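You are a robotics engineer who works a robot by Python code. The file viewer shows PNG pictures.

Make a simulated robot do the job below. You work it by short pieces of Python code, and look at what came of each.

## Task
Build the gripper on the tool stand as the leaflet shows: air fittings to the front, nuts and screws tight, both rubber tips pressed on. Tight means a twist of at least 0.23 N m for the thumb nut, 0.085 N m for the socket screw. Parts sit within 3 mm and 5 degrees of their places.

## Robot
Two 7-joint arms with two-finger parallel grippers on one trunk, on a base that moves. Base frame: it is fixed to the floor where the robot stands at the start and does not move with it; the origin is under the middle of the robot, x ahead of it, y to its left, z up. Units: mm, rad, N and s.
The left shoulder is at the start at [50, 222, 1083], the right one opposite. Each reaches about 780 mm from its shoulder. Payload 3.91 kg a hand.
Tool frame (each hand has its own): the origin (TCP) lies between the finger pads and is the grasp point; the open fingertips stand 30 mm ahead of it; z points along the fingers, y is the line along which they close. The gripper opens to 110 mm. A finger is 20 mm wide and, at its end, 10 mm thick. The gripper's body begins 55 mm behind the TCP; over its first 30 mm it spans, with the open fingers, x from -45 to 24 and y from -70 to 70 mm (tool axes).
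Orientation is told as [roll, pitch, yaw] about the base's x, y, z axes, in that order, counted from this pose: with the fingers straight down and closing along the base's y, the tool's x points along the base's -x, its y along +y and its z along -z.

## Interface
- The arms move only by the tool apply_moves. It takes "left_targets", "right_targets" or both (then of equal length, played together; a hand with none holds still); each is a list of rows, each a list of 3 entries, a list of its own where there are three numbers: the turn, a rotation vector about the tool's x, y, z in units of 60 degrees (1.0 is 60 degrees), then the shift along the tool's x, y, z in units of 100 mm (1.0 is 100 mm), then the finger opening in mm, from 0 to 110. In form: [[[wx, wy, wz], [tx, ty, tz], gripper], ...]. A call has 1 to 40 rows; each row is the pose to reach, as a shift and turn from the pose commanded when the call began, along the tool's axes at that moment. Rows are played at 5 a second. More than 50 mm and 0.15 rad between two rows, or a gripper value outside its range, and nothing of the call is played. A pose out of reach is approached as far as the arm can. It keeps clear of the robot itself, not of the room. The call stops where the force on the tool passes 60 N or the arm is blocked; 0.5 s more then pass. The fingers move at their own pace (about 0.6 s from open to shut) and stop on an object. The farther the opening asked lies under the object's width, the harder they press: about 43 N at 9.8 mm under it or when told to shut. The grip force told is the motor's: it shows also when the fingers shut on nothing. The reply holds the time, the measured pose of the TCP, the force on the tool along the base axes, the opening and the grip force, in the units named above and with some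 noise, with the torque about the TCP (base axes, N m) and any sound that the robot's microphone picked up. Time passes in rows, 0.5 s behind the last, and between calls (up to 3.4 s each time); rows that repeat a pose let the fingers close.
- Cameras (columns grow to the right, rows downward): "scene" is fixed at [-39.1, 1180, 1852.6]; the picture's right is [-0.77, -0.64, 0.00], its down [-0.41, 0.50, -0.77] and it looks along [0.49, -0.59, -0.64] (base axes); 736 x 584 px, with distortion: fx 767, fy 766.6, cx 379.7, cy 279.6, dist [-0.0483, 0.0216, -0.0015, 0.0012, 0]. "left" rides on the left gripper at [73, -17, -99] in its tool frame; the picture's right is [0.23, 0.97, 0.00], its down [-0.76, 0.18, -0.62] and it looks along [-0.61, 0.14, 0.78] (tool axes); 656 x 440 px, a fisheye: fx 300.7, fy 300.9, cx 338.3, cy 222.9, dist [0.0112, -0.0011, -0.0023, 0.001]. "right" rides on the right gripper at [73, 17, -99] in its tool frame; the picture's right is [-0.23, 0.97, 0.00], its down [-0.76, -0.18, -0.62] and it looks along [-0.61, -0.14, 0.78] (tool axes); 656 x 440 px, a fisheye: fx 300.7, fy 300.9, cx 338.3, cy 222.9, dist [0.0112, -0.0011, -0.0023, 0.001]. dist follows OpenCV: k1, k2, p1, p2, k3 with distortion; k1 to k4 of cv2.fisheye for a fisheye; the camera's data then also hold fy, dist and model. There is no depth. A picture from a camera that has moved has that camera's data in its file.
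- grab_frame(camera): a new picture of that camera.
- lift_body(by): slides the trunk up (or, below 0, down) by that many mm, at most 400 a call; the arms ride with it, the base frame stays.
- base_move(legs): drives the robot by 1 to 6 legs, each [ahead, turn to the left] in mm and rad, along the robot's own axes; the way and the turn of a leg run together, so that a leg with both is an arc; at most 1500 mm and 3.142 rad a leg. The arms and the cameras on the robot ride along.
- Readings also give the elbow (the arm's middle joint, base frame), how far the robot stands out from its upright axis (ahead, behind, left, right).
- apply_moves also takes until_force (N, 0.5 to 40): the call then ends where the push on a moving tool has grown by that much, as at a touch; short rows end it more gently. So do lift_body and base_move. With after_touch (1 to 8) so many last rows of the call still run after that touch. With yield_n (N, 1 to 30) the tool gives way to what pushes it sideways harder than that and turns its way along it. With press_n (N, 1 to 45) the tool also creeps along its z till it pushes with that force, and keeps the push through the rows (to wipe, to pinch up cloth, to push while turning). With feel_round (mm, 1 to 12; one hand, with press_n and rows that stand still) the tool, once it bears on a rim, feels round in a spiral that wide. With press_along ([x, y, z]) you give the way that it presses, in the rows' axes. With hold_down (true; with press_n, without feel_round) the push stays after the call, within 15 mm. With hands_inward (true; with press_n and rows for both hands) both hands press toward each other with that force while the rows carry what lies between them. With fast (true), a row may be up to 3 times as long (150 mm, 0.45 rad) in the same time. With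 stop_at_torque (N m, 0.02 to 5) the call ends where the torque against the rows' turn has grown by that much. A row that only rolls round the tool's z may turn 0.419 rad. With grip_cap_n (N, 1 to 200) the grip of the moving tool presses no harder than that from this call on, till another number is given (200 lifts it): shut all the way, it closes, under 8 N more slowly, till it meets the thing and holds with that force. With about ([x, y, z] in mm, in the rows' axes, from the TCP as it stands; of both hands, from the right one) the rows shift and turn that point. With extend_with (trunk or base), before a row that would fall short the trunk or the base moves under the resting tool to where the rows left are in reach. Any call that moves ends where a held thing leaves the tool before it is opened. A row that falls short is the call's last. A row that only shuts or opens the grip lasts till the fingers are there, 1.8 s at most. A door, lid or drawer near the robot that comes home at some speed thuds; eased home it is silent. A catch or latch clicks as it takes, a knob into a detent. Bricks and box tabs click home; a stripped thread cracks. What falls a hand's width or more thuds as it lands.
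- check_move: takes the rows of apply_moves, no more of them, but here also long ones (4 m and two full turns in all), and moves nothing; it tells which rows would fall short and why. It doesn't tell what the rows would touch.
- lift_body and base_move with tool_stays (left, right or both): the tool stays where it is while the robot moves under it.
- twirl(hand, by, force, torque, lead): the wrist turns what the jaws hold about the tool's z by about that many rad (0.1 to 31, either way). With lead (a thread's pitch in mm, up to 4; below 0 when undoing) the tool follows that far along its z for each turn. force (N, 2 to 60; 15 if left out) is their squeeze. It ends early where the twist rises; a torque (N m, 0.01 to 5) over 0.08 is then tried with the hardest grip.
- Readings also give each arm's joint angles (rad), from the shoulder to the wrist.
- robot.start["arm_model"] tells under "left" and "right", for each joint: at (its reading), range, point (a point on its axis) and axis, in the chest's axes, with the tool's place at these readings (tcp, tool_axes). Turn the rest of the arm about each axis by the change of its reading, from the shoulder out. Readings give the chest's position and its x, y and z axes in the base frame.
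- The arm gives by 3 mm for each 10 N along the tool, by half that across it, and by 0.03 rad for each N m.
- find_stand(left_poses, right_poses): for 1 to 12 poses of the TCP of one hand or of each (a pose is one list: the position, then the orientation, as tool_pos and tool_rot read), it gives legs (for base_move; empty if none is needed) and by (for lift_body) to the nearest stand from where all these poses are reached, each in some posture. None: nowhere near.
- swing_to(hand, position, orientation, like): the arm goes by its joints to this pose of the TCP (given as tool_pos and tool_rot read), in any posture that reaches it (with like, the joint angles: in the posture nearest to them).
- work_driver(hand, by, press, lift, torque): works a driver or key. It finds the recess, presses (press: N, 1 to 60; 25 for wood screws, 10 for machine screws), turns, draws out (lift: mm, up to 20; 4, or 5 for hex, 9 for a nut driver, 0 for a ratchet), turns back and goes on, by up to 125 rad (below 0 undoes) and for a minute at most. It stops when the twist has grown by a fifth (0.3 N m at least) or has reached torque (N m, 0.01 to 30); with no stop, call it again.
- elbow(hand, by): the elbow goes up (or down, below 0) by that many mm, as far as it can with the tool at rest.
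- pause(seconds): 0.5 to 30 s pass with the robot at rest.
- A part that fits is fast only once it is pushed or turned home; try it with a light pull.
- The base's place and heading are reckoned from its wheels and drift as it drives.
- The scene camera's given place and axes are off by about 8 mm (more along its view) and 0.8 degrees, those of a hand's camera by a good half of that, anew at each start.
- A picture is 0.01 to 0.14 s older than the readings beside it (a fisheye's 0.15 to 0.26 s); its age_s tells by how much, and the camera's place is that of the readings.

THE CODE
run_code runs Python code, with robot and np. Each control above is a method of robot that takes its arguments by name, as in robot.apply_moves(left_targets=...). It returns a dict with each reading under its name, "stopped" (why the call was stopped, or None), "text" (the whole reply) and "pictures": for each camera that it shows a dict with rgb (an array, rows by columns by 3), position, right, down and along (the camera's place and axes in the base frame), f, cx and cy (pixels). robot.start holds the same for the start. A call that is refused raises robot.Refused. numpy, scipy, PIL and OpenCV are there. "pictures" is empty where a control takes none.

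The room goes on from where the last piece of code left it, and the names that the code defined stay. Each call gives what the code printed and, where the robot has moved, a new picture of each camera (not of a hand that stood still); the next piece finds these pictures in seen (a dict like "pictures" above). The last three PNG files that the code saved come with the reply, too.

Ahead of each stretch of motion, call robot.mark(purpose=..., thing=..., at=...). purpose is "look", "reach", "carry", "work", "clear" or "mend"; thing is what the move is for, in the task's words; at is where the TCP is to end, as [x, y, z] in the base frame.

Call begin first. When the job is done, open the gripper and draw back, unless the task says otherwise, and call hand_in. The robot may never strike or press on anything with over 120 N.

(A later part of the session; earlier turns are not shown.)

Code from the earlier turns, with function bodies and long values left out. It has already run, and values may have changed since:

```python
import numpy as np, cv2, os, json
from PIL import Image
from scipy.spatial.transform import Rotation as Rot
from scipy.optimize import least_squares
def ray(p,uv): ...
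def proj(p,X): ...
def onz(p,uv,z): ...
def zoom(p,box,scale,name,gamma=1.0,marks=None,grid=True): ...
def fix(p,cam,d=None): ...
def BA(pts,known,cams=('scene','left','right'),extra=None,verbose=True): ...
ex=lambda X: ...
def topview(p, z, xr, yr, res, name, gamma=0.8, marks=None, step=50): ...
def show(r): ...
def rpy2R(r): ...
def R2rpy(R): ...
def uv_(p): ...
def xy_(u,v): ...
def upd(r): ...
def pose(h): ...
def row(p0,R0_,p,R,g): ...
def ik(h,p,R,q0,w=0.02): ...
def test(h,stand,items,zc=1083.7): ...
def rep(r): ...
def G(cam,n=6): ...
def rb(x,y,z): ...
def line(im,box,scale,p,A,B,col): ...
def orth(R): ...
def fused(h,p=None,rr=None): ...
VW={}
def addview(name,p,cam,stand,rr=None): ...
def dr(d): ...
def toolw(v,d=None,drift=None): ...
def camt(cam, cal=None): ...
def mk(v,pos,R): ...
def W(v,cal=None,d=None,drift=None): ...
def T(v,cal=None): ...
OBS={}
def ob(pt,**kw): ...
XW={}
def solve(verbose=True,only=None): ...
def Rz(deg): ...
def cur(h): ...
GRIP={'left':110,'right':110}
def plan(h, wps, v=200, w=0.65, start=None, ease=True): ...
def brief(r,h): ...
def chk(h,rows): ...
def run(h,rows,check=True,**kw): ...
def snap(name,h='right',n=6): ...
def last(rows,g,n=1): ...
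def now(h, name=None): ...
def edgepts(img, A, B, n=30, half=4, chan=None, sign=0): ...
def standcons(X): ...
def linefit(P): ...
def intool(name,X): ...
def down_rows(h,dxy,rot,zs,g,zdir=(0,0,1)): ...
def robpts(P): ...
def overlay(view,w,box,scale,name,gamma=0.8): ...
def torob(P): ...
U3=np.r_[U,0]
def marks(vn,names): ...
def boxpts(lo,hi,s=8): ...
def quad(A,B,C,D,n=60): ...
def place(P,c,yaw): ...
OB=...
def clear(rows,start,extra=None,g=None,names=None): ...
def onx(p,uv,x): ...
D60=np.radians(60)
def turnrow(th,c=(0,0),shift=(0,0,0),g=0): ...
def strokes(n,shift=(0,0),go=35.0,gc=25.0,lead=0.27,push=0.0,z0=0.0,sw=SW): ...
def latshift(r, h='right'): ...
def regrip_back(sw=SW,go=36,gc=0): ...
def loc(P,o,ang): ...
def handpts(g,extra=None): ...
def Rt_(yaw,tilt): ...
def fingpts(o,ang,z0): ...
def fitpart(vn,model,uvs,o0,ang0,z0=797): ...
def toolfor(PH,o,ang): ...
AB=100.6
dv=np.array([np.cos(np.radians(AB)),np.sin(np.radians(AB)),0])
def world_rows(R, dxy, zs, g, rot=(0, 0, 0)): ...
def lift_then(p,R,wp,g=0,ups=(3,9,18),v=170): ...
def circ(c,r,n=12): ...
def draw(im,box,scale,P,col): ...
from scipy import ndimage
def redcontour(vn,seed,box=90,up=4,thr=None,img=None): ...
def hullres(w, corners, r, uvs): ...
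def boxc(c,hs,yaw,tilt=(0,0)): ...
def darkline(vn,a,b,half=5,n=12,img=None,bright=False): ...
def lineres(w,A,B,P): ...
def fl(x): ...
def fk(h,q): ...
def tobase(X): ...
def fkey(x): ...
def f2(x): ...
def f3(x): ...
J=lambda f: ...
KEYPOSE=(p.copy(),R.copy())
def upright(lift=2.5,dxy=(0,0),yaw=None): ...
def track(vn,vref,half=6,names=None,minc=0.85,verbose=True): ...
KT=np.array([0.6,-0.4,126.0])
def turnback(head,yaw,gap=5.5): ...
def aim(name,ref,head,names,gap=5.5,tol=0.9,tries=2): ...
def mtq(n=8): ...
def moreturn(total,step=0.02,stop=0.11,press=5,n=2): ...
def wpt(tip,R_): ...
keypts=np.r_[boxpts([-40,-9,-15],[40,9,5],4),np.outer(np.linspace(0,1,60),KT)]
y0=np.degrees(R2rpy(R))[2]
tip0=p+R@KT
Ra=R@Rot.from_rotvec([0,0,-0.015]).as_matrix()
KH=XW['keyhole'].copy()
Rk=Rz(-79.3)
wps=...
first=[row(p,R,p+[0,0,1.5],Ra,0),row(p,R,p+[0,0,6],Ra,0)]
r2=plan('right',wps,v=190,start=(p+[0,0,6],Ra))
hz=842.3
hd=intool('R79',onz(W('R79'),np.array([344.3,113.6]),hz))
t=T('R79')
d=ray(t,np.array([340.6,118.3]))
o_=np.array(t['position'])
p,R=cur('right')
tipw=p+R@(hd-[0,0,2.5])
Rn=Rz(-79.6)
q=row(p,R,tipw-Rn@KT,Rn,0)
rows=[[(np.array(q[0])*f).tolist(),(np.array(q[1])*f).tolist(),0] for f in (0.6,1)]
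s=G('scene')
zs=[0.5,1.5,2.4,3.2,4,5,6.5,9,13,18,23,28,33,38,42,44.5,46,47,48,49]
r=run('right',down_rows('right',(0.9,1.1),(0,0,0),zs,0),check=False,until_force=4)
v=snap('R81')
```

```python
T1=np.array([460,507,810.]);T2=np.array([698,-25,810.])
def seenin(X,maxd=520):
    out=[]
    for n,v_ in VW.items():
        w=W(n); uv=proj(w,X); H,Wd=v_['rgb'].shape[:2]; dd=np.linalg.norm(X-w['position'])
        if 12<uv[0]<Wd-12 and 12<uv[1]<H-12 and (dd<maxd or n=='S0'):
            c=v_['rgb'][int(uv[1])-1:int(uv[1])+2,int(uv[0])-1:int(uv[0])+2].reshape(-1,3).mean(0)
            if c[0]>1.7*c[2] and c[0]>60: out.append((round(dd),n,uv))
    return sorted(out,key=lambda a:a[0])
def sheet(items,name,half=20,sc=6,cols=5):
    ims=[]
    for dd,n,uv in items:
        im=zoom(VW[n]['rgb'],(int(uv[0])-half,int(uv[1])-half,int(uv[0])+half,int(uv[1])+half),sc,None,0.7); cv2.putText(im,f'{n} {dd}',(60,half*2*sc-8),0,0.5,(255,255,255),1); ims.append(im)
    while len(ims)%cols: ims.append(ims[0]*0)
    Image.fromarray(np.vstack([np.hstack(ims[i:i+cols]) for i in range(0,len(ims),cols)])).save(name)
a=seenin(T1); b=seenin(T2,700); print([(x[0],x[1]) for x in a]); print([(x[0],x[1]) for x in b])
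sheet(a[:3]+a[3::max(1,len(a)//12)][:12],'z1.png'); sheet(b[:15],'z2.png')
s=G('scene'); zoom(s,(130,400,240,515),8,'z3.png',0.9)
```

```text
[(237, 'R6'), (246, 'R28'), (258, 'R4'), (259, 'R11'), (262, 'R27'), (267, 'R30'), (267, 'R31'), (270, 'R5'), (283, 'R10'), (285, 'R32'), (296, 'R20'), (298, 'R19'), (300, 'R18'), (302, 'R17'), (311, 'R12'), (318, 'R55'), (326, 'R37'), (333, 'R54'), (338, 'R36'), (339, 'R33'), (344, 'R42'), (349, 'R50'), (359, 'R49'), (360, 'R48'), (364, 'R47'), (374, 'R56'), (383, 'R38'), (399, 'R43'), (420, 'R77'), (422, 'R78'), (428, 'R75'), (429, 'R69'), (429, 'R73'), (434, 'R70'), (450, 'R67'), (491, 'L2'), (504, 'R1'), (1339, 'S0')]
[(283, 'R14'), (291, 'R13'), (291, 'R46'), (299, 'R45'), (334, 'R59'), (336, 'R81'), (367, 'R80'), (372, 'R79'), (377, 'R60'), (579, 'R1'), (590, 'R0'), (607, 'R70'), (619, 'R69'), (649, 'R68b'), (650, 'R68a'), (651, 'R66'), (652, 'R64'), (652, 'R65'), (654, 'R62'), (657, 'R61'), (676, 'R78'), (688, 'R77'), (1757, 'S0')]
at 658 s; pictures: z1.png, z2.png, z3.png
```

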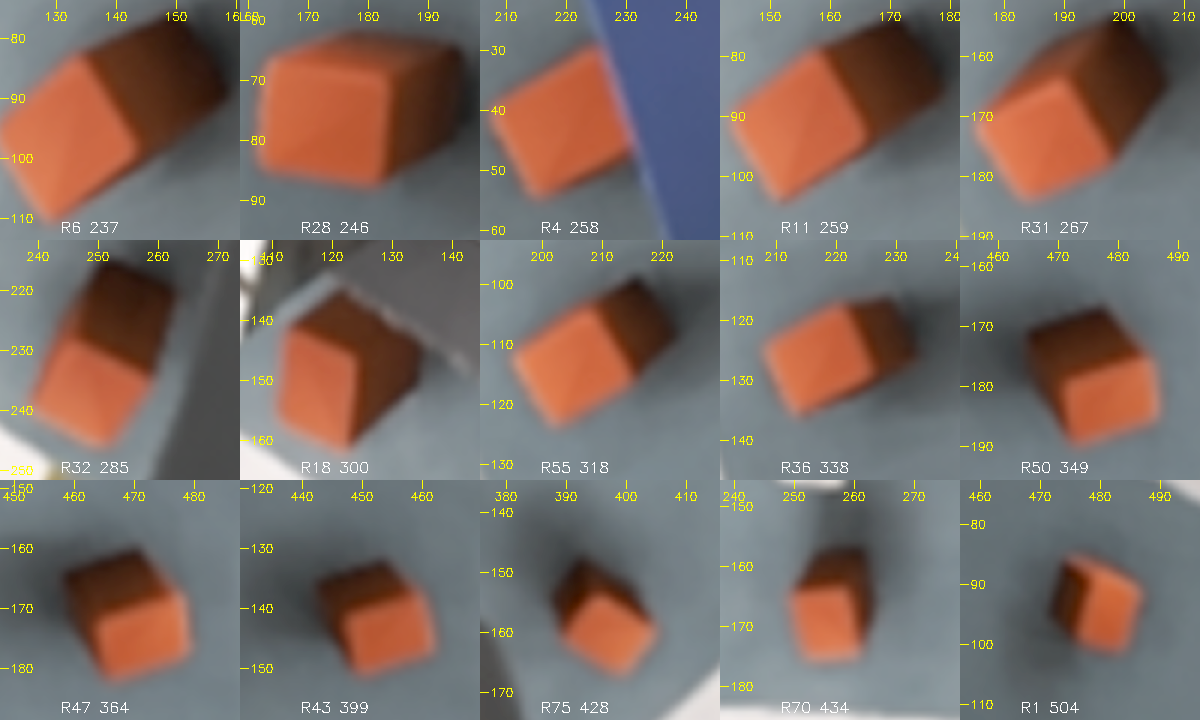

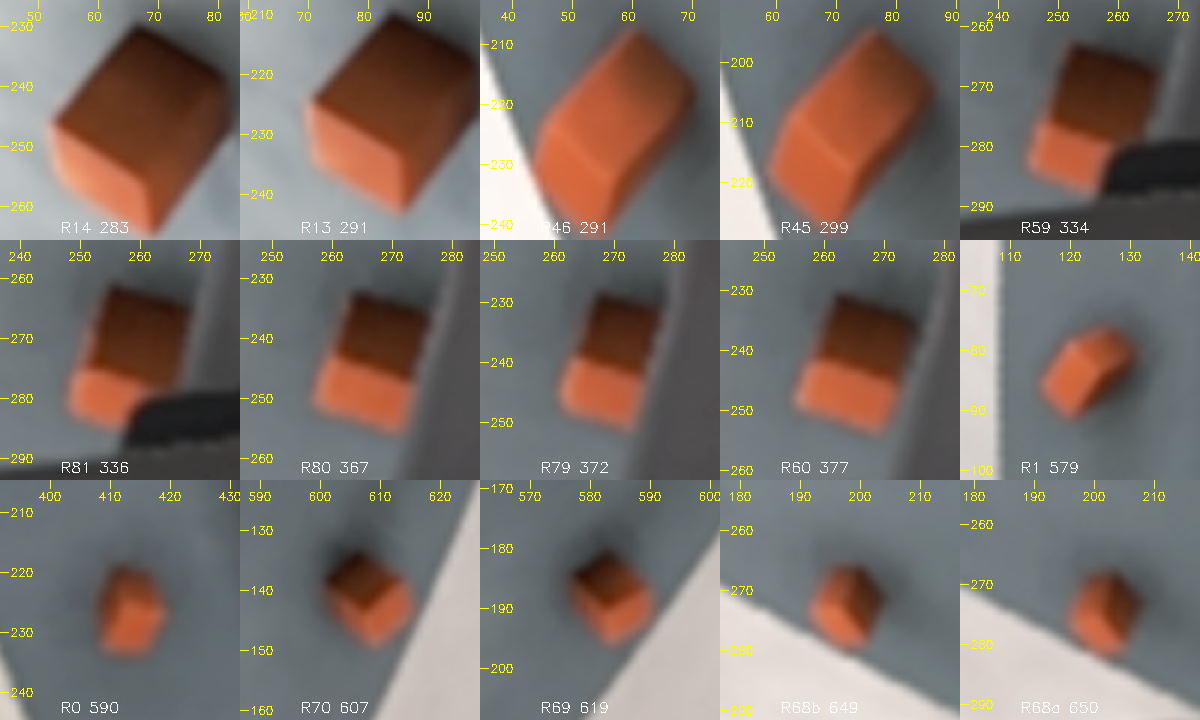

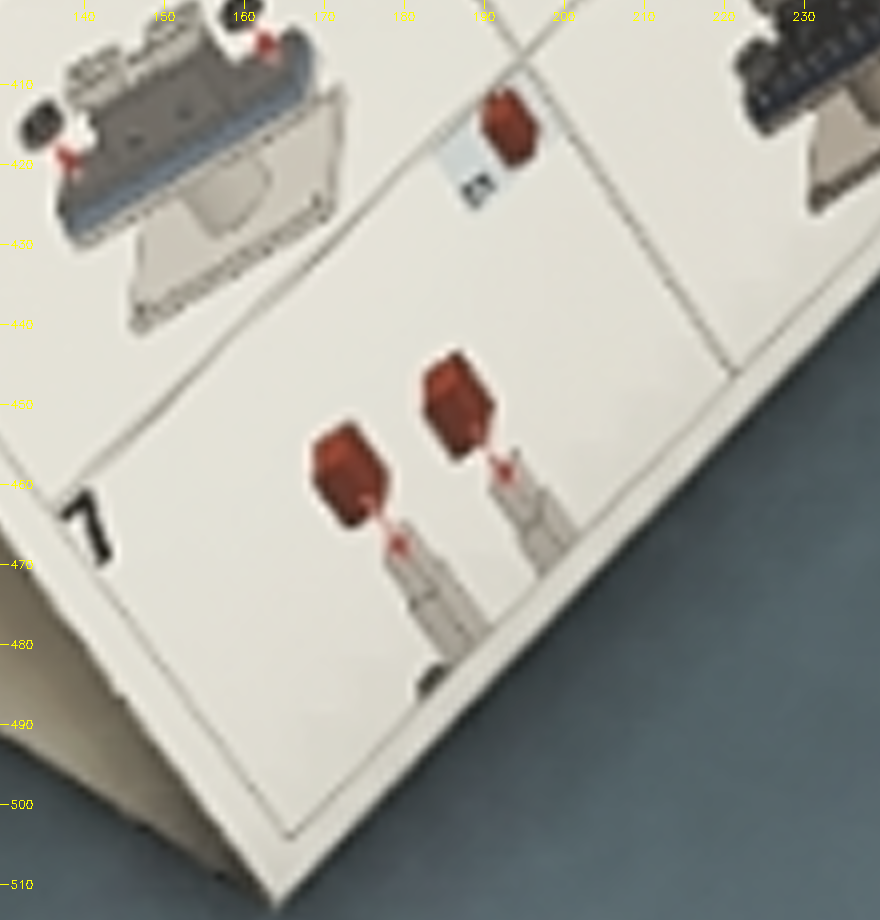

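```python
EDG=[(i,j) for i in range(8) for j in range(i+1,8) if bin(i^j).count('1')==1]
def boxedges(w,cs):
    c=cs.mean(0); o=np.array(w['position']); out=[]
    for i,j in EDG:
        ax=[b for b in (1,2,4) if b!=(i^j)]; vis=0
        for b in ax:
            n=cs[i]-cs[i^b]; n=n/np.linalg.norm(n); d=(o-cs[i]); 
            if n@d/np.linalg.norm(d)>0.12: vis+=1
        if vis: out.append((i,j))
    return out
def edgeobs(img,w,cs,rng=2.0,mask=None,edges=None):
    I=img.astype(np.float32); ob_=[]
    for i,j in (edges or boxedges(w,cs)):
        a,b=proj(w,cs[i]),proj(w,cs[j]); L=np.linalg.norm(b-a)
        if L<5: continue
        d=(b-a)/L; nn=np.array([-d[1],d[0]]); t=np.arange(-rng-0.5,rng+0.51,0.1)
        for s_ in np.linspace(0.25,0.75,max(2,int(L/4))):
            c=proj(w,cs[i]+(cs[j]-cs[i])*s_)
            if mask is not None and not mask(c): continue
            g=0
            prof=np.mean([np.stack([ndimage.map_coordinates(I[...,k],[(c+e*d+t[:,None]*nn)[:,1],(c+e*d+t[:,None]*nn)[:,0]],order=1) for k in range(3)],1) for e in (-1,0,1)],0)
            gr=np.linalg.norm(prof[10:]-prof[:-10],axis=1); tt=t[5:-5]
            k=np.argmax(gr)
            if gr[k]<10 or k in (0,len(gr)-1): continue
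            wgt=np.clip(gr-0.6*gr[k],0,None)*(np.abs(tt-tt[k])<1.2)
            ob_.append((i,j,c+nn*(wgt@tt/wgt.sum())))
    return ob_
def fitbox(views,x0,free,it=4,camf=W,masks={},rng=(3,2,1.5,1.5)):
    # x: cx,cy,ztop,a,b,h,yaw  (a along yaw)
    x=np.array(x0,float); free=list(free)
    mk=lambda x:boxc([x[0],x[1],x[2]-x[5]/2],x[3:6]/2,x[6])
    for k in range(it):
        O={vn:edgeobs(VW[vn]['rgb'],camf(vn),mk(x),rng[min(k,len(rng)-1)],masks.get(vn)) for vn in views}
        def f(y):
            xx=x.copy(); xx[free]=y; cs=mk(xx); out=[]
            for vn,o_ in O.items():
                w=camf(vn)
                for i,j,uv in o_: out.append(lineres(w,cs[i],cs[j],uv[None])[0])
            return np.array(out)
        o=least_squares(f,x[free],loss='soft_l1',f_scale=0.4); x[free]=o.x
    print('box',x.round(2).tolist(),'n',len(o.fun),'med',np.median(np.abs(o.fun)).round(2)); return x
def drawbox(vn,x,half=24,sc=8,camf=W):
    cs=boxc([x[0],x[1],x[2]-x[5]/2],np.array(x[3:6])/2,x[6]); uv=proj(camf(vn),cs); c=uv.mean(0).astype(int)
    im=zoom(VW[vn]['rgb'],(c[0]-half,c[1]-half,c[0]+half,c[1]+half),sc,None,0.7)
    f=lambda u:(int(round((u[0]-c[0]+half+0.5)*sc-0.5)),int(round((u[1]-c[1]+half+0.5)*sc-0.5)))
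    for i,j in boxedges(camf(vn),cs): cv2.line(im,f(uv[i]),f(uv[j]),(0,255,0),1)
    cv2.putText(im,vn,(60,2*half*sc-8),0,0.5,(255,255,255),1); return im
# first guesses from top-face corners
for vn,uvs in (('R55',[(208.7,103.3),(215.3,115.8),(202.3,124.3),(195,111.5)]),('R47',[(463.8,171.7),(478.3,167.5),(480,177.5),(466,182.3)]),('R80',[(260.2,243.8),(273.3,247.2),(271.7,256.5),(256.7,251.3)]),('R70',[(601.3,141),(607,143.8),(615.8,142.5),(609.3,149.3)])):
    P=onz(W(vn),np.array(uvs),821); e=np.roll(P,-1,0)-P; print(vn,P.mean(0),np.linalg.norm(e,axis=1).round(1),np.degrees(np.arctan2(e[:,1],e[:,0])).round())
```

```text
R55 [459.1 510.5 821. ] [14.2 17.5 15.1 17.7] [ -72. -156.  109.   21.]
R47 [459.3 507.9 821. ] [18.  14.  18.  14.9] [-161.  111.   22.  -68.]
R80 [701.  -23.1 821. ] [15.8 15.8 19.1 13.8] [ -20. -107.  153.   60.]
R70 [697.4 -16.3 821. ] [18.3 24.4 18.9 32.4] [-82. -59. 160.  86.]
at 658 s; pictures: none, as the robot has not moved
```

```python
B1=fitbox(['R55','R47','R50','R36','R54','R56','R43','R31','R28','R32'],[459.3,508.5,821,18,14,24,21],range(7))
B2=fitbox(['R80','R79','R60','R45','R46','R13','R14'],[700,-23,821,18,14,24,-22],range(7))
Image.fromarray(np.vstack([np.hstack([drawbox(n,B1,24,6) for n in ('R55','R47','R31','R28')]),np.hstack([drawbox(n,B2,24,6) for n in ('R80','R60','R46','R14')])])).save('z1.png')
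```

```text
Traceback (most recent call last):
  File "code152", line 1, in <module>
    B1=fitbox(['R55','R47','R50','R36','R54','R56','R43','R31','R28','R32'],[459.3,508.5,821,18,14,24,21],range(7))
  File "code151", line 40, in fitbox
    o=least_squares(f,x[free],loss='soft_l1',f_scale=0.4); x[free]=o.x
  File "code151", line 38, in f
    for i,j,uv in o_: out.append(lineres(w,cs[i],cs[j],uv[None])[0])
                                 ~~~~~~~~~~~~~~~~~~~~~~~~~~~~~~~^^^
IndexError: invalid index to scalar variable.
at 658 s; pictures: none, as the robot has not moved
```

```python
def lineres(w,A,B,P):
    o=np.array(w['position']); n=np.cross(A-o,B-o); n/=np.linalg.norm(n); return np.atleast_1d(ray(w,P)@n*w['f'])
def fitbox(views,x0,free,it=4,camf=W,masks={},rng=(3,2,1.5,1.5)):
    x=np.array(x0,float); free=list(free); CW={vn:camf(vn) for vn in views}
    mk=lambda x:boxc([x[0],x[1],x[2]-x[5]/2],x[3:6]/2,x[6])
    for k in range(it):
        O=[]
        for vn in views:
            w=CW[vn]
            for i,j,uv in edgeobs(VW[vn]['rgb'],w,mk(x),rng[min(k,len(rng)-1)],masks.get(vn)): O.append((i,j,np.array(w['position']),np.ravel(ray(w,uv)),w['f']))
        I=[o[0] for o in O];Jx=[o[1] for o in O];C=np.array([o[2] for o in O]);D=np.array([o[3] for o in O]);F=np.array([o[4] for o in O])
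        def f(y):
            xx=x.copy(); xx[free]=y; cs=mk(xx); n=np.cross(cs[I]-C,cs[Jx]-C); n/=np.linalg.norm(n,axis=1)[:,None]
            return (n*D).sum(1)*F
        o=least_squares(f,x[free],loss='soft_l1',f_scale=0.4); x[free]=o.x
    print('box',x.round(2).tolist(),'n',len(o.fun),'med',np.median(np.abs(o.fun)).round(2)); return x
B1=fitbox(['R55','R47','R50','R36','R54','R56','R43','R31','R28','R32'],[459.3,508.5,821,18,14,24,21],range(7))
B2=fitbox(['R80','R79','R60','R45','R46','R13','R14'],[700,-23,821,18,14,24,-22],range(7))
Image.fromarray(np.vstack([np.hstack([drawbox(n,B1,24,6) for n in ('R55','R47','R31','R28')]),np.hstack([drawbox(n,B2,24,6) for n in ('R80','R60','R46','R14')])])).save('z1.png')
```

```text
box [458.28, 509.53, 819.49, 18.08, 14.05, 22.02, 23.95] n 210 med 0.36
box [700.4, -25.17, 819.41, 17.66, 14.0, 21.64, -25.36] n 146 med 0.31
at 658 s; pictures: z1.png
```

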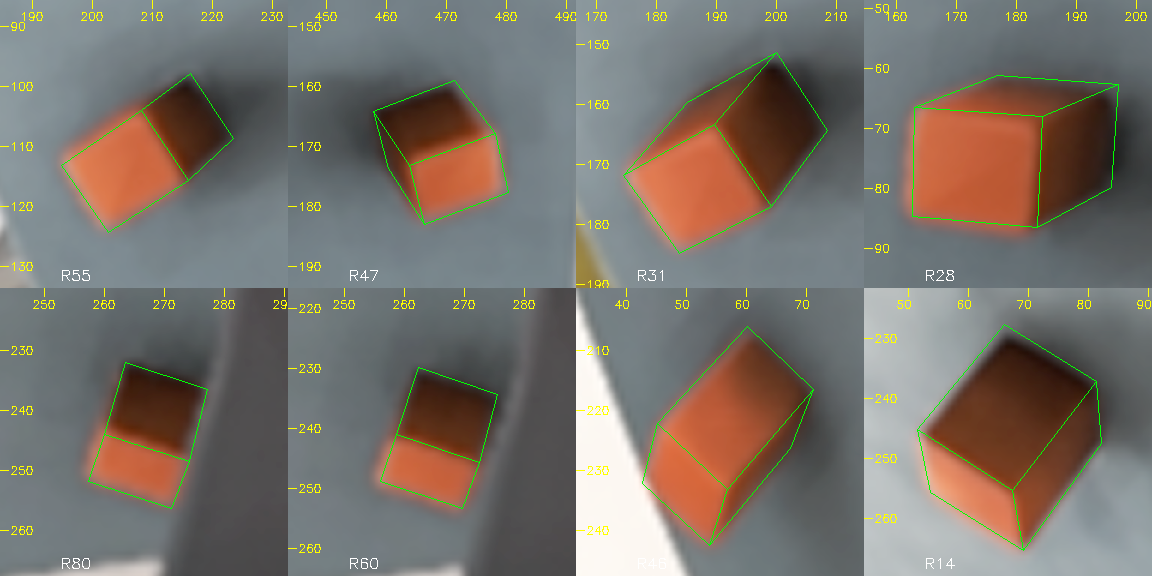

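```python
p,R=cur('right')
OB['key']=np.r_[boxpts([-40,-9,-10],[40,9,10],4)@Rot.from_euler('z',100.6,degrees=True).as_matrix().T+[795.5,137.5,930],OB['key'][OB['key'][:,2]<905]]
R2_=Rz(B2[6]-90); hov2=np.array([B2[0],B2[1],866.])
GRIP['right']=32
rowsA=[[[0,0,0],[0,0,0],24],[[0,0,0],[0,0,0],32]]+plan('right',[(p+[0,0,60],R,36)],v=130)
pA=p+[0,0,60]; GRIP['right']=36
rowsB=plan('right',[(np.array([765,85,992.]),Rz(-88),38),(np.array([712,-5,940.]),Rz(-108),40),(hov2,R2_,40)],v=190,start=(pA,R))
GRIP['right']=0
clear(rowsB,(pA,R),names=['key','leaflet'])
robot.mark(purpose='clear',thing='hex key',at=tobase(pA))
r=run('right',rowsA,check=False)
robot.mark(purpose='reach',thing='first rubber tip',at=tobase([B2[0],B2[1],833]))
rowsB=plan('right',[(np.array([765,85,992.]),Rz(-88),38),(np.array([712,-5,940.]),Rz(-108),40),(hov2,R2_,40)],v=190)
r=run('right',rowsB)
if r:
    v=snap('R82'); Image.fromarray(drawbox('R82',B2,40,10)).save('z1.png')
```

```text
clearance 9 {'key': (17, 0), 'leaflet': (245, 0)}
t 660.6 stop None | world [795.7 137.2 987.2] rpy [-0.13, 0.04, -79.4] F [0.1, -0.3, 0.9] Tq [0.0, 0.0, -0.03] w 35.0 0.1 q [1.367, 1.325, -1.534, 1.791, -1.653, 1.424, -0.576] chest z 1238.9
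   > right joints allow a turn about the tool's z of: [3.491, -2.269]
   > stops so far: 1
t 662.9 stop None | world [701.4 -23.6 862.6] rpy [0.02, 0.4, -115.19] F [0.3, 0.2, 0.2] Tq [0.01, -0.05, 0.04] w 39.3 0.0 q [1.101, 1.74, -1.869, 2.023, -1.881, 0.853, -0.037] chest z 1236.3
   > right joints allow a turn about the tool's z of: [2.967, -2.967]
   > stops so far: 1
at 663 s; pictures: scene, right, z1.png
```

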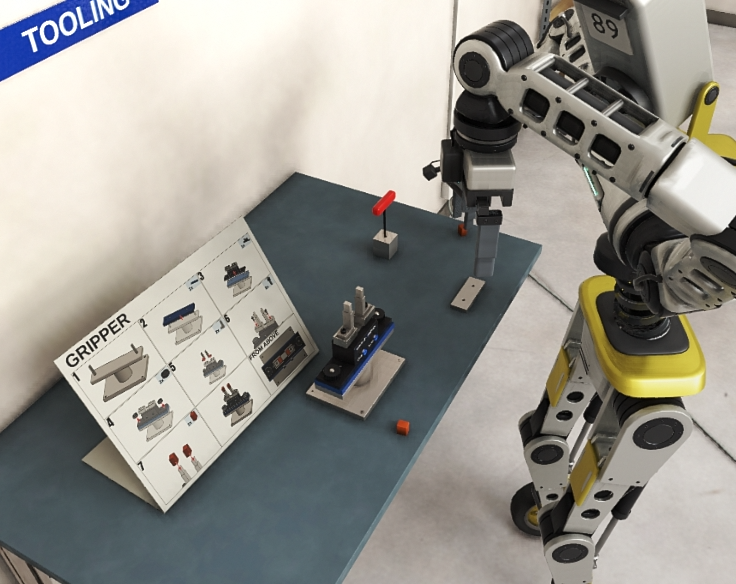

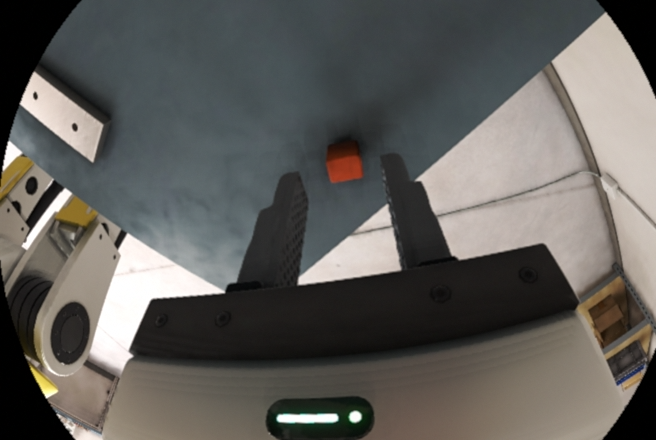

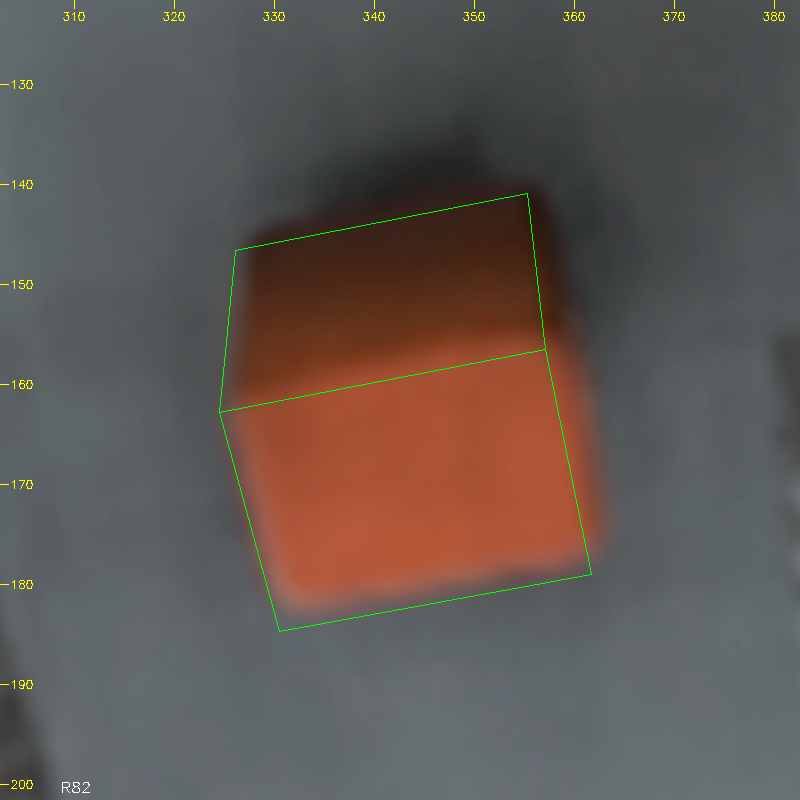

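```python
B2n=fitbox(['R82'],[B2[0],B2[1],819.4,18,14,22,B2[6]],[0,1,6])
c=intool('R82',B2n[:3]); p,R=cur('right'); yw=np.degrees(R2rpy(R))[2]; print(c,'yaw err',B2n[6]-90-yw)
Image.fromarray(drawbox('R82',B2n,40,10)).save('z1.png')
Rg=Rz(B2n[6]-90)
pg=np.array([B2n[0],B2n[1],833.0])+Rg@[0,0.4,0]
print(pg-p)
```

```text
box [701.6, -24.6, 819.4, 18.0, 14.0, 22.0, -27.05] n 33 med 0.3
[-0.9  1.1 43.1] yaw err -1.8613608761490497
[  0.6  -1.2 -29.6]
at 663 s; pictures: z1.png
```

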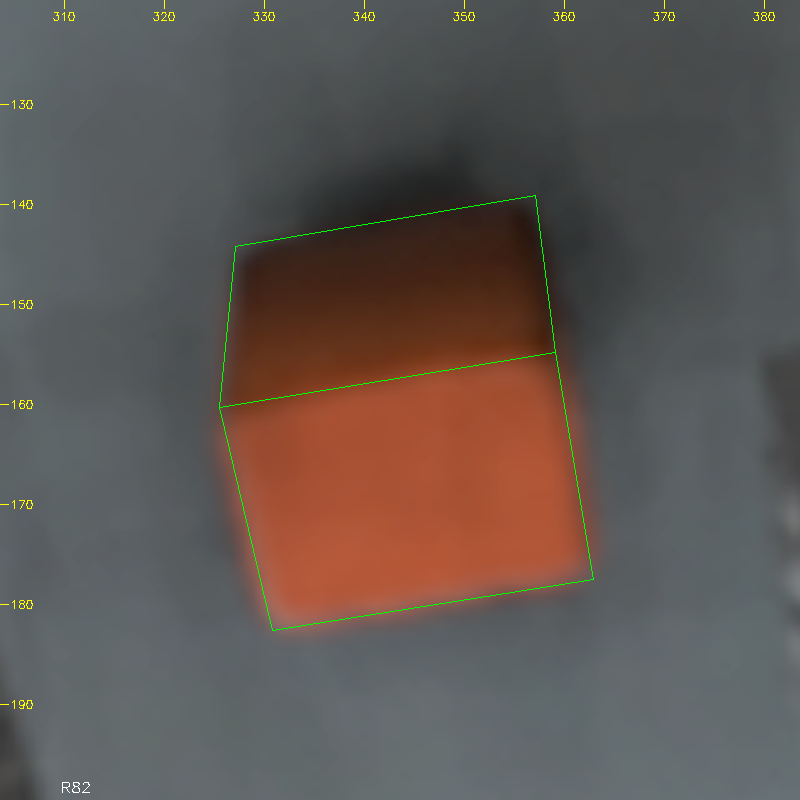

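```python
Rg=Rz(B2n[6]-90+0.5)
rows=plan('right',[(pg,Rg,28)],v=70)
rows+=last(rows,28)+last(rows,0,2)
r=run('right',rows)
v=snap('R83')
Bg=fitbox(['R83'],[pg[0],pg[1],819.4,18,14,22,B2n[6]],[0,1,6],rng=(4,2,1.5,1.5)); print(intool('R83',Bg[:3]))
Image.fromarray(drawbox('R83',Bg,45,9)).save('z1.png')
```

```text
t 664.4 stop None | world [700.8 -25.8 833.9] rpy [-0.38, -0.27, -116.61] F [-0.7, -1.3, 0.1] Tq [0.01, 0.01, 0.01] w 17.4 43.2 q [1.056, 1.663, -1.915, 1.948, -1.908, 0.773, 0.019] chest z 1236.3
   > left_mean force: [0.03, 0.2, -0.21]
   > right_mean force: [0.14, -0.09, -0.34]
   > right joints allow a turn about the tool's z of: [2.967, -2.967]
   > stops so far: 1
box [700.02, -26.23, 819.4, 18.0, 14.0, 22.0, -30.63] n 20 med 0.25
[-1.  -0.5 14.3]
at 664 s; pictures: scene, right, z1.png
```

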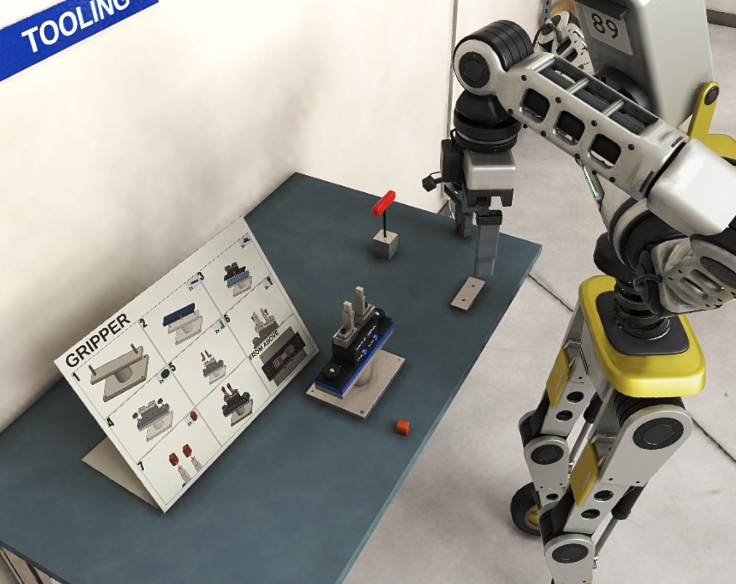

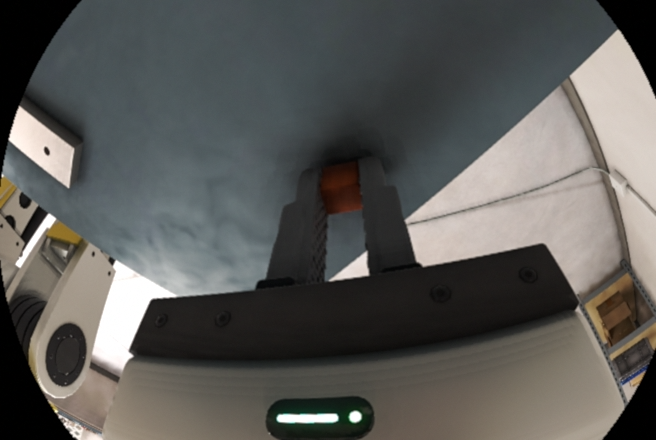

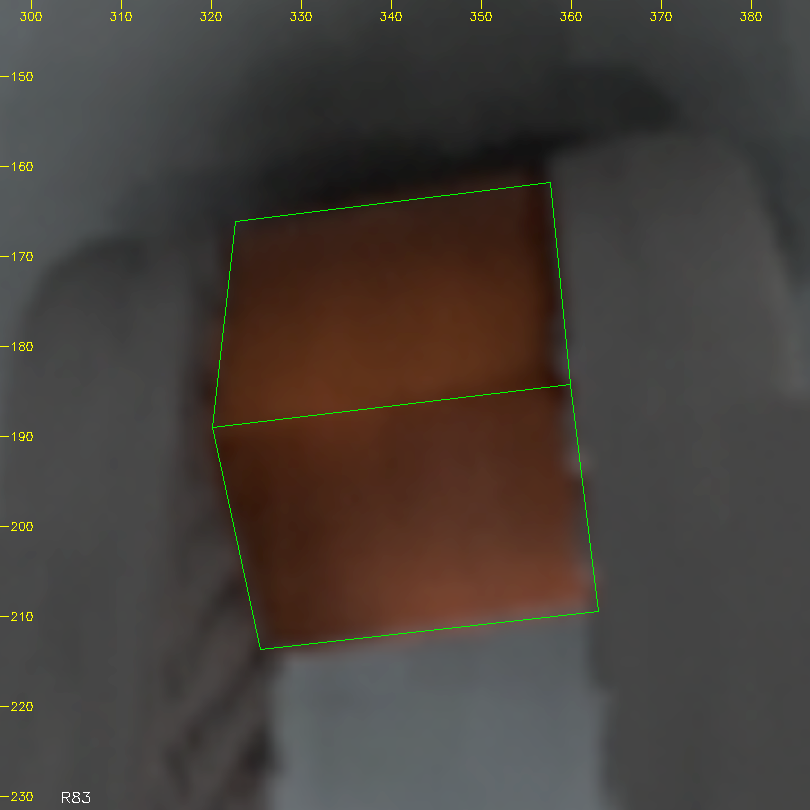

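```python
TH_=np.array([-1.0,-0.5,36.3])   # middle of the tip's lower face in the hand
p,R=cur('right'); Rp=Rz(AB-180)
tR=XW['tenR'].copy(); hov=tR+[0,0,20]-Rp@TH_
tippts=boxpts([-8,-9.5,14],[6,8.5,36.3],3)
robot.mark(purpose='carry',thing='first rubber tip',at=tobase(hov-[0,0,38]))
rows=lift_then(p,R,[(np.array([690,20,920.]),Rz(-108),0),(np.array([660,200,1030.]),Rz(-92),0),(hov-dv*50+[3,0,12],Rp,0),(hov,Rp,0)],g=0,v=210)
clear(rows,(p,R),extra=tippts,g=18,names=['key','leaflet','body','nuts','fL','fR'])
r=run('right',rows)
if r:
    v=snap('R84'); s=G('scene')
    m=marks('R84',['tenR','tenL','jR1','jR2','jL4','jL3','jL1','scLtop','bolt1','bolt2','bolt3','bolt4','studLtop'])
    zoom(v['rgb'],(270,20,420,230),4.5,'z1.png',0.7,m)
    zoom(v['rgb'],(305,130,385,225),10,'z2.png',0.7,m)
    zoom(s,(330,250,395,320),12,'z3.png',0.7)
```

```text
clearance 17 {'key': (45, 0), 'leaflet': (181, 16), 'body': (80, 16), 'nuts': (131, 16), 'fL': (36, 16), 'fR': (20, 16)}
t 668.2 stop None | world [ 601.2  449.2 1062.8] rpy [0.37, -0.15, -79.58] F [-1.5, 0.0, -0.2] Tq [0.02, 0.01, 0.01] w 17.4 42.6 q [1.546, 0.305, -1.508, 1.527, -1.602, 1.628, 0.173] chest z 1242.3
   > right joints allow a turn about the tool's z of: [2.793, -3.142]
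   > stops so far: 1
R84 {'tenR': [343.2, 162.9], 'tenL': [326.1, 95.1], 'jR1': [322.2, 120.5], 'jR2': [357.1, 112.9], 'jL4': [300.3, 39.6], 'jL3': [338.8, 30.6], 'jL1': [350.3, 83.3], 'scLtop': [322.9, 55.6], 'bolt1': [309.6, 135.0], 'bolt2': [276.6, 23.9], 'bolt3': [390.3, 118.4], 'bolt4': [368.0, 2.0], 'studLtop': [313.3, -1.1]}
at 668 s; pictures: scene, right, z1.png, z2.png, z3.png
```

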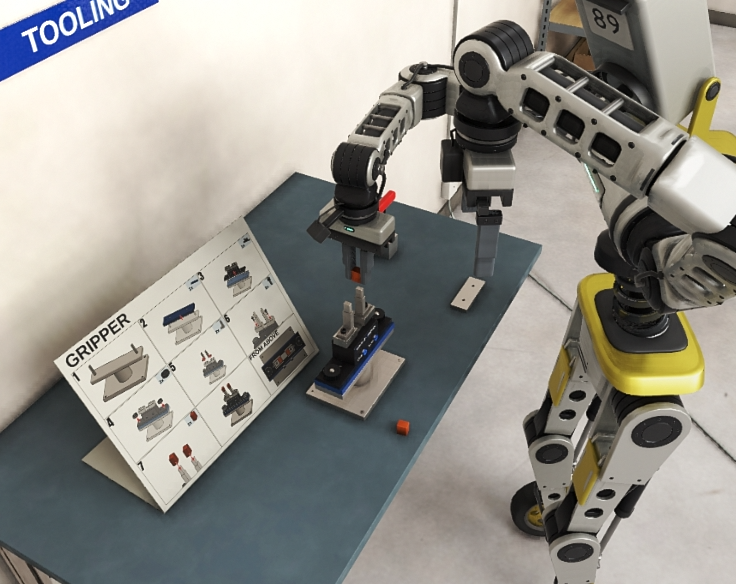

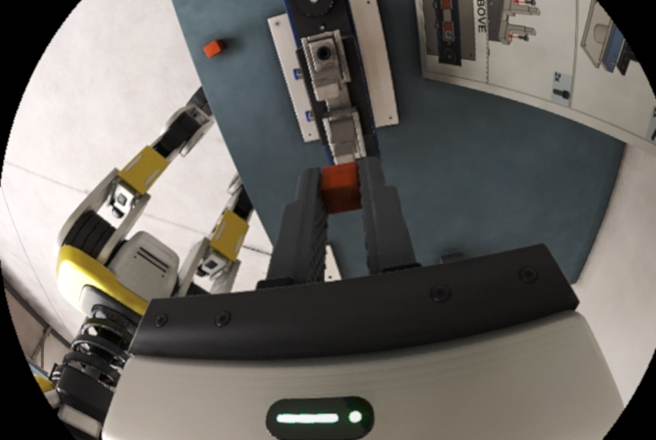

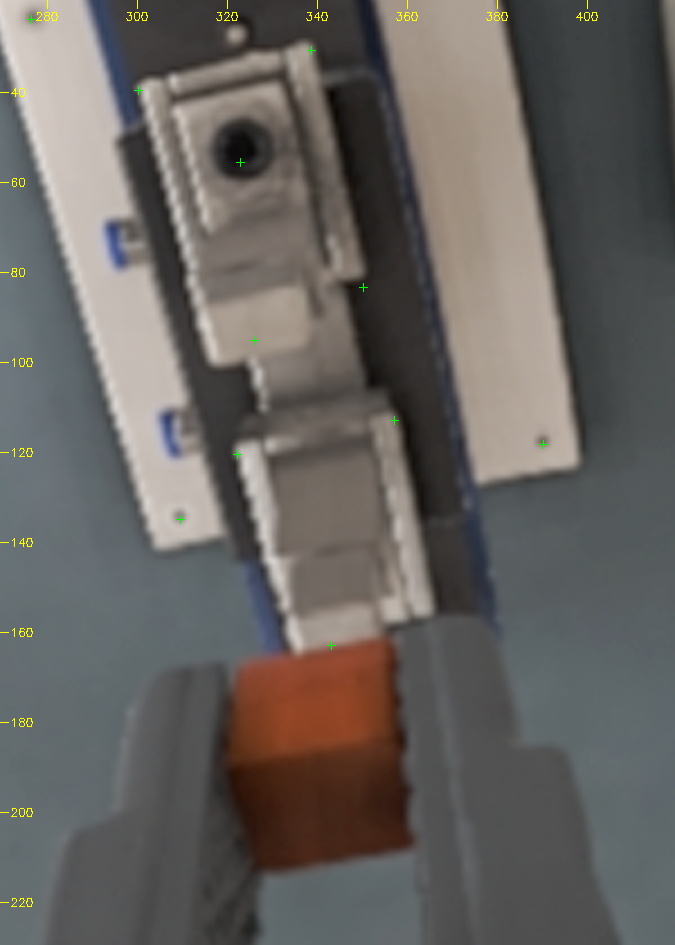

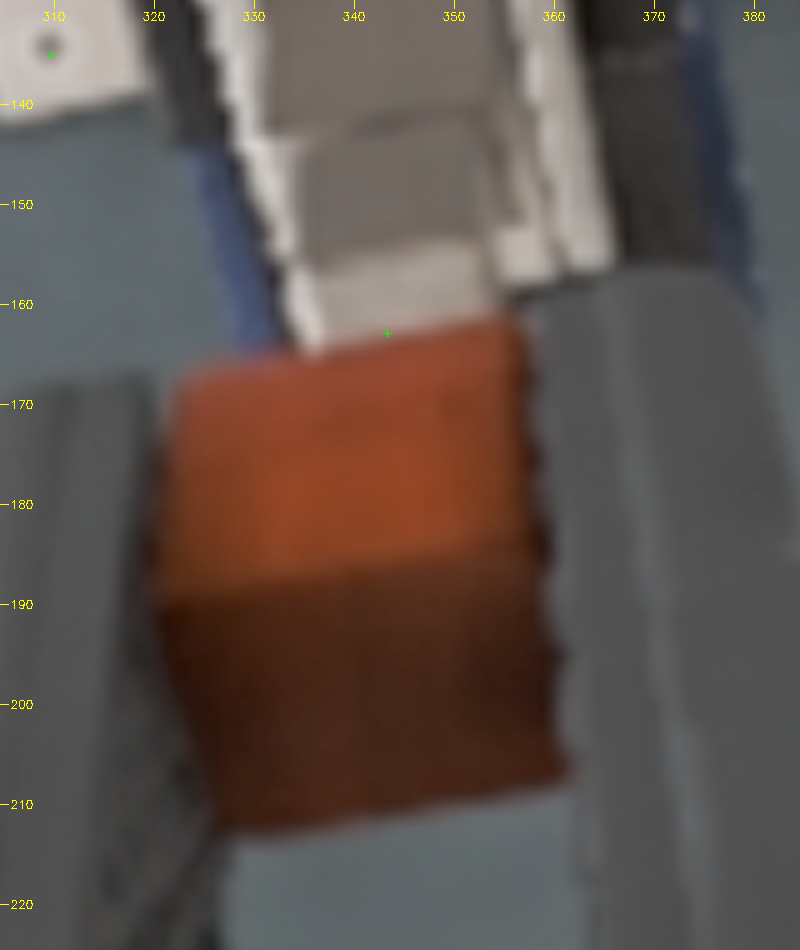

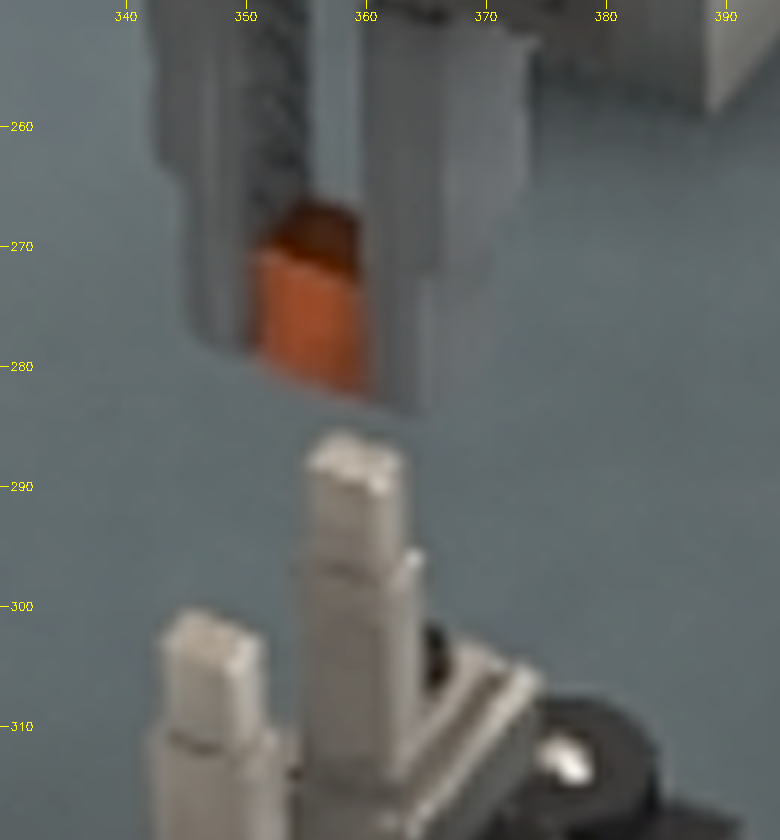

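```python
ob('bolt1',R84=(309.6,134.3));ob('bolt3',R84=(390.3,117.6));ob('bolt2',R84=(276.6,23.2));ob('pinL',R84=(321.9,27.3));ob('jL4',R84=(300.5,37.3));ob('jL3',R84=(338.7,28.5));ob('jL1',R84=(350.5,81.0));ob('jR1',R84=(322.0,117.8));ob('tenL',R84=(326.7,91.8))
solve(only=['tenL','tenR'])
Bt=fitbox(['R84'],[-1,-0.5,36.3,18,14,22,90],[0,1,6],camf=T)
Bt2=fitbox(['R84'],Bt,[0,1,2,6],camf=T)
for vn in ('R69','R70','R77','R78','R73','R75'): print(vn,sum(vn in o for o in OBS.values()),end=' ')
TR=fitbox(['R61','R62','R65','R66','R68b','R84'],[602.5,446,1005.9,12,8,18,AB-90],[0,1,2,3,4,6],rng=(1.5,1.5,1.2,1.2),masks={'R84':lambda c:c[1]<160})
TL=fitbox(['R61','R62','R65','R66','R68b','R84','R56'],[594.7,486.8,1005.9,12,8,18,AB-90],[0,1,2,3,4,6],rng=(1.5,1.5,1.2,1.2))
Image.fromarray(np.vstack([np.hstack([drawbox('R84',Bt,32,6,T),drawbox('R84',TR,24,8),drawbox('R84',TL,24,8)]),np.hstack([drawbox('R61',TR,24,8),drawbox('R61',TL,24,8),drawbox('R56',TL,24,8)])])).save('z1.png')
print(intool('R84',TR[:3]),np.degrees(R2rpy(toolw(VW['R84'])[1])))
```

```text
cost 370.2 892
scene [-0.48, 0.2, 0.54] [ 2.2 -1.  -1.6] 
left [0.02, 0.22, -0.02] [-1.4 -1.5  4.7] [ 71.2 -17.9 -94. ]
right [0.17, 0.22, -0.66] [-2.3  0.4 -2.2] [  74.8   15.  -100.5]
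drift {1: [2.7309, 3.0834, 0.0011], 2: [5.3107, 6.0538, 0.0005], 3: [4.0098, 4.4273, -0.0004]}
bolt1 [562.2 387.2 809.8] {'R74a': [-2.0, -2.1]}
bolt2 [535.2 526.8 809.9] {'R74a': [1.3, -0.4], 'R76a': [2.6, -1.8]}
hold1 [561.1  93.  807.5] {'R68a': [-1.3, -1.6]}
hold2 [542.1 191.7 807.4] {'R68a': [-0.7, -1.0], 'R74a': [-2.8, -3.0]}
hold3 [578.2 198.8 807.3] {'R68a': [-1.1, -0.7], 'R74a': [-2.8, -3.0]}
hold4 [597.  100.  807.4] {'R68a': [-1.5, -1.2]}
studLtop [583.5 545.3 899.9] {'S0': [-0.2, -1.0], 'R5': [-1.0, -0.0], 'R76a': [1.4, 1.3]}
bolt4 [635.4 546.4 809.8] {'R68a': [0.1, 1.1], 'R74a': [-0.5, 1.8], 'R76a': [-2.3, 3.0]}
jR1 [587.9 452.4 946.2] {'R15': [-0.1, -1.4]}
jR2 [614.  457.4 946.1] {'R15': [1.4, 0.0]}
jR3 [620.9 419.9 946.3] {'R12': [-0.1, -1.1]}
jR4 [595.  415.3 946.6] {'R24': [-0.3, -1.1]}
jL4 [576.4 513.8 946.3] {'R68a': [1.1, 0.6]}
tenL [ 594.8  487.1 1005.8] {}
tenR [ 602.4  446.3 1005.9] {}
scLtop [591.9 503.  961.7] {'R68a': [0.4, 1.0]}
tool [('L0', [1.1, -0.1]), ('L0', [-0.3, -0.4]), ('L0', [-1.2, 0.0]), ('R1', [0.2, -1.1]), ('R1', [0.9, 1.6]), ('R1', [-1.2, -0.5]), ('R1', [-1.3, 0.8]), ('R2', [0.5, -0.4]), ('R2', [1.1, 1.7]), ('R2', [-1.5, 0.0]), ('R2', [-0.7, 1.8])]
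box [-0.84, -0.6, 36.3, 18.0, 14.0, 22.0, 93.27] n 43 med 0.28
box [-1.18, -0.66, 36.85, 18.0, 14.0, 22.0, 93.52] n 42 med 0.24
R69 0 R70 0 R77 0 R78 0 R73 0 R75 0 box [603.17, 445.75, 1005.04, 12.33, 7.47, 18.0, 7.77] n 99 med 0.26
box [594.61, 486.72, 1005.59, 12.33, 7.96, 18.0, 8.66] n 118 med 0.32
[-3.   0.9 57.2] [  0.4  -0.1 -79.6]
at 668 s; pictures: z1.png
```

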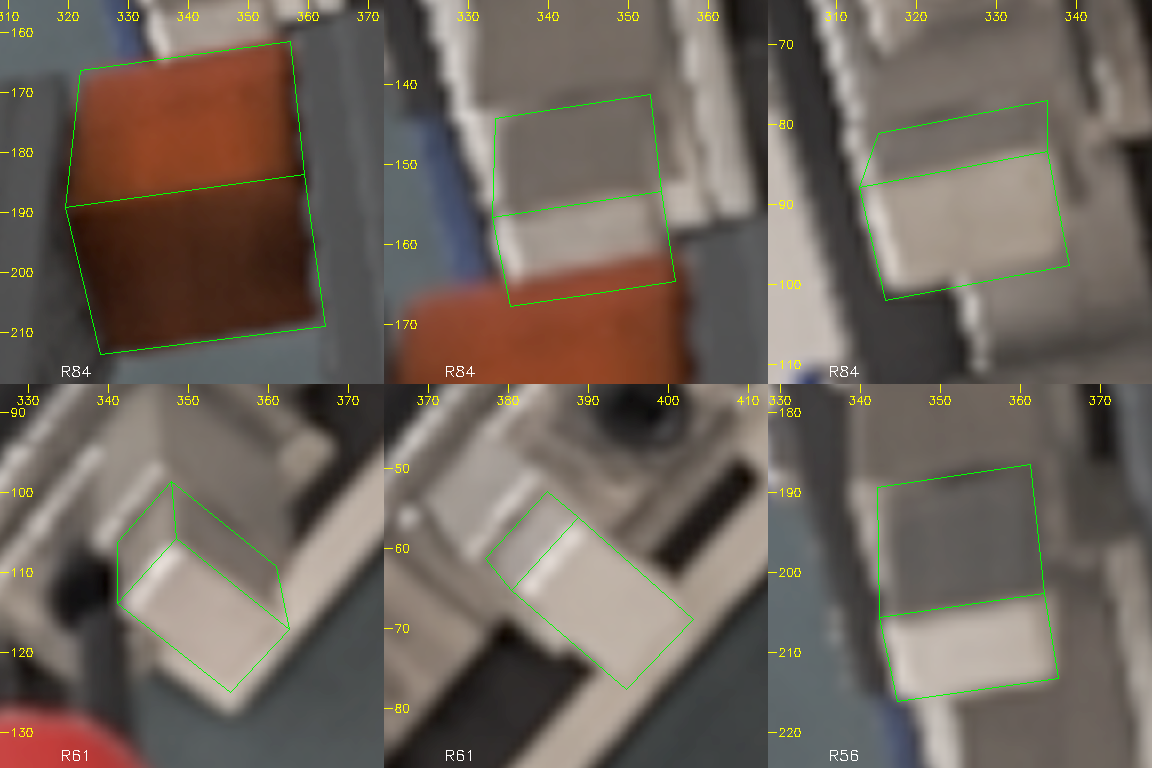

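```python
for o_ in OBS.values():
    for k in ('R68a','R74a','R76a'): o_.pop(k,None)
solve(only=['tenL','tenR'])
TR=fitbox(['R61','R62','R65','R66','R68b','R84'],[602.5,446,1005.7,12,8,18,AB-90],[0,1,6],rng=(1.5,1.5,1.2,1.2),masks={'R84':lambda c:c[1]<160})
TR1=fitbox(['R84'],[602.5,446,1005.7,12,8,18,AB-90],[0,1],rng=(1.5,1.5,1.2,1.2),masks={'R84':lambda c:c[1]<160})
TL1=fitbox(['R84'],[594.7,486.8,1005.7,12,8,18,AB-90],[0,1],rng=(1.5,1.5,1.2,1.2))
print(intool('R84',TR[:3]),intool('R84',TR1[:3]),intool('R84',XW['tenR']),np.linalg.norm(TR1[:2]-TL1[:2]))
pp,RR=toolw(VW['R84']); print('down in tool',RR.T@[0,0,-1])
```

```text
cost 224.2 842
scene [-0.49, 0.19, 0.54] [ 2.3 -1.1 -2. ] 
left [0.02, 0.23, -0.03] [-1.4 -1.5  4.5] [ 71.3 -18.  -94.2]
right [0.16, 0.24, -0.68] [-2.3  0.3 -2.2] [  74.8   15.  -100.5]
drift {1: [2.7567, 3.2251, 0.0011], 2: [5.275, 6.2757, 0.0003], 3: [3.9006, 4.6128, 0.001]}
studLtop [583.5 545.5 900.2] {'S0': [-0.2, -1.1], 'R5': [-1.0, -0.1]}
jR1 [587.9 452.6 946.2] {'R15': [-0.1, -1.4]}
jR2 [614.  457.6 946.1] {'R15': [1.3, 0.1]}
jR3 [620.9 420.1 946.3] {'R12': [-0.2, -1.1]}
jR4 [594.9 415.5 946.6] {'R24': [-0.3, -1.1]}
tenL [ 594.7  487.4 1005.8] {}
tenR [ 602.4  446.4 1005.9] {}
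tool [('L0', [1.3, -0.1]), ('L0', [-0.4, -0.4]), ('L0', [-1.3, 0.0]), ('R1', [0.2, -1.1]), ('R1', [0.9, 1.6]), ('R1', [-1.2, -0.4]), ('R1', [-1.4, 0.8]), ('R2', [0.5, -0.4]), ('R2', [1.1, 1.7]), ('R2', [-1.5, 0.1]), ('R2', [-0.7, 1.9])]
box [602.95, 445.9, 1005.7, 12.0, 8.0, 18.0, 6.56] n 104 med 0.34
box [602.39, 445.68, 1005.7, 12.0, 8.0, 18.0, 10.6] n 10 med 0.22
box [594.6, 486.97, 1005.7, 12.0, 8.0, 18.0, 10.6] n 18 med 0.38
[-3.   0.7 56.5] [-3.1  0.1 56.5] [-2.4  0.3 56.3] 42.018095987123004
down in tool [ 0. -0.  1.]
at 668 s; pictures: none, as the robot has not moved
```

```python
p,R=cur('right'); TH_=np.array([-1.0,-0.6,36.5])
tw=p+R@np.array([-2.8,0.4,56.5]); Rp=Rz(-79.6)
rows=plan('right',[(tw+[0,0,3]-Rp@TH_,Rp,0)],v=50)
r=run('right',rows,check=False)
v=snap('R85'); s=G('scene')
track('R85','R84',names=['bolt1','bolt2','bolt3','pinL','jL4','jL3','jL1','jR1','tenL']); solve(verbose=False)
TL2=fitbox(['R85'],TL1,[0,1],rng=(2,1.5,1.2,1.2))
print(intool('R85',(TR[:3]+TR1[:3]+XW['tenR'])/3),'via left tenon',intool('R85',TL2[:3]-TL1[:3]+(TR[:3]+TR1[:3]+XW['tenR'])/3))
Image.fromarray(drawbox('R85',TR1,45,9)).save('z1.png'); zoom(s,(340,262,380,305),18,'z2.png',0.7)
```

```text
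t 669.7 stop None | world [ 604.   447.2 1045.9] rpy [0.06, 0.35, -79.44] F [0.9, 0.2, -0.4] Tq [0.02, 0.01, 0.03] w 17.4 43.1 q [1.517, 0.321, -1.522, 1.536, -1.625, 1.595, 0.168] chest z 1242.3
   > right joints allow a turn about the tool's z of: [2.793, -3.142]
   > stops so far: 1
R85 {'bolt1': [309.0, 138.9], 'bolt2': [274.7, 22.8], 'bolt3': [393.4, 121.7], 'pinL': [321.6, 26.8], 'jR1': [320.9, 123.6], 'jL1': [351.2, 84.0], 'jL3': [338.6, 28.0], 'jL4': [297.9, 37.3]}
box [594.79, 487.71, 1005.7, 12.0, 8.0, 18.0, 10.6] n 20 med 0.41
[-1.2  0.  40. ] via left tenon [-0.5  0.3 40. ]
at 670 s; pictures: scene, right, z1.png, z2.png
```

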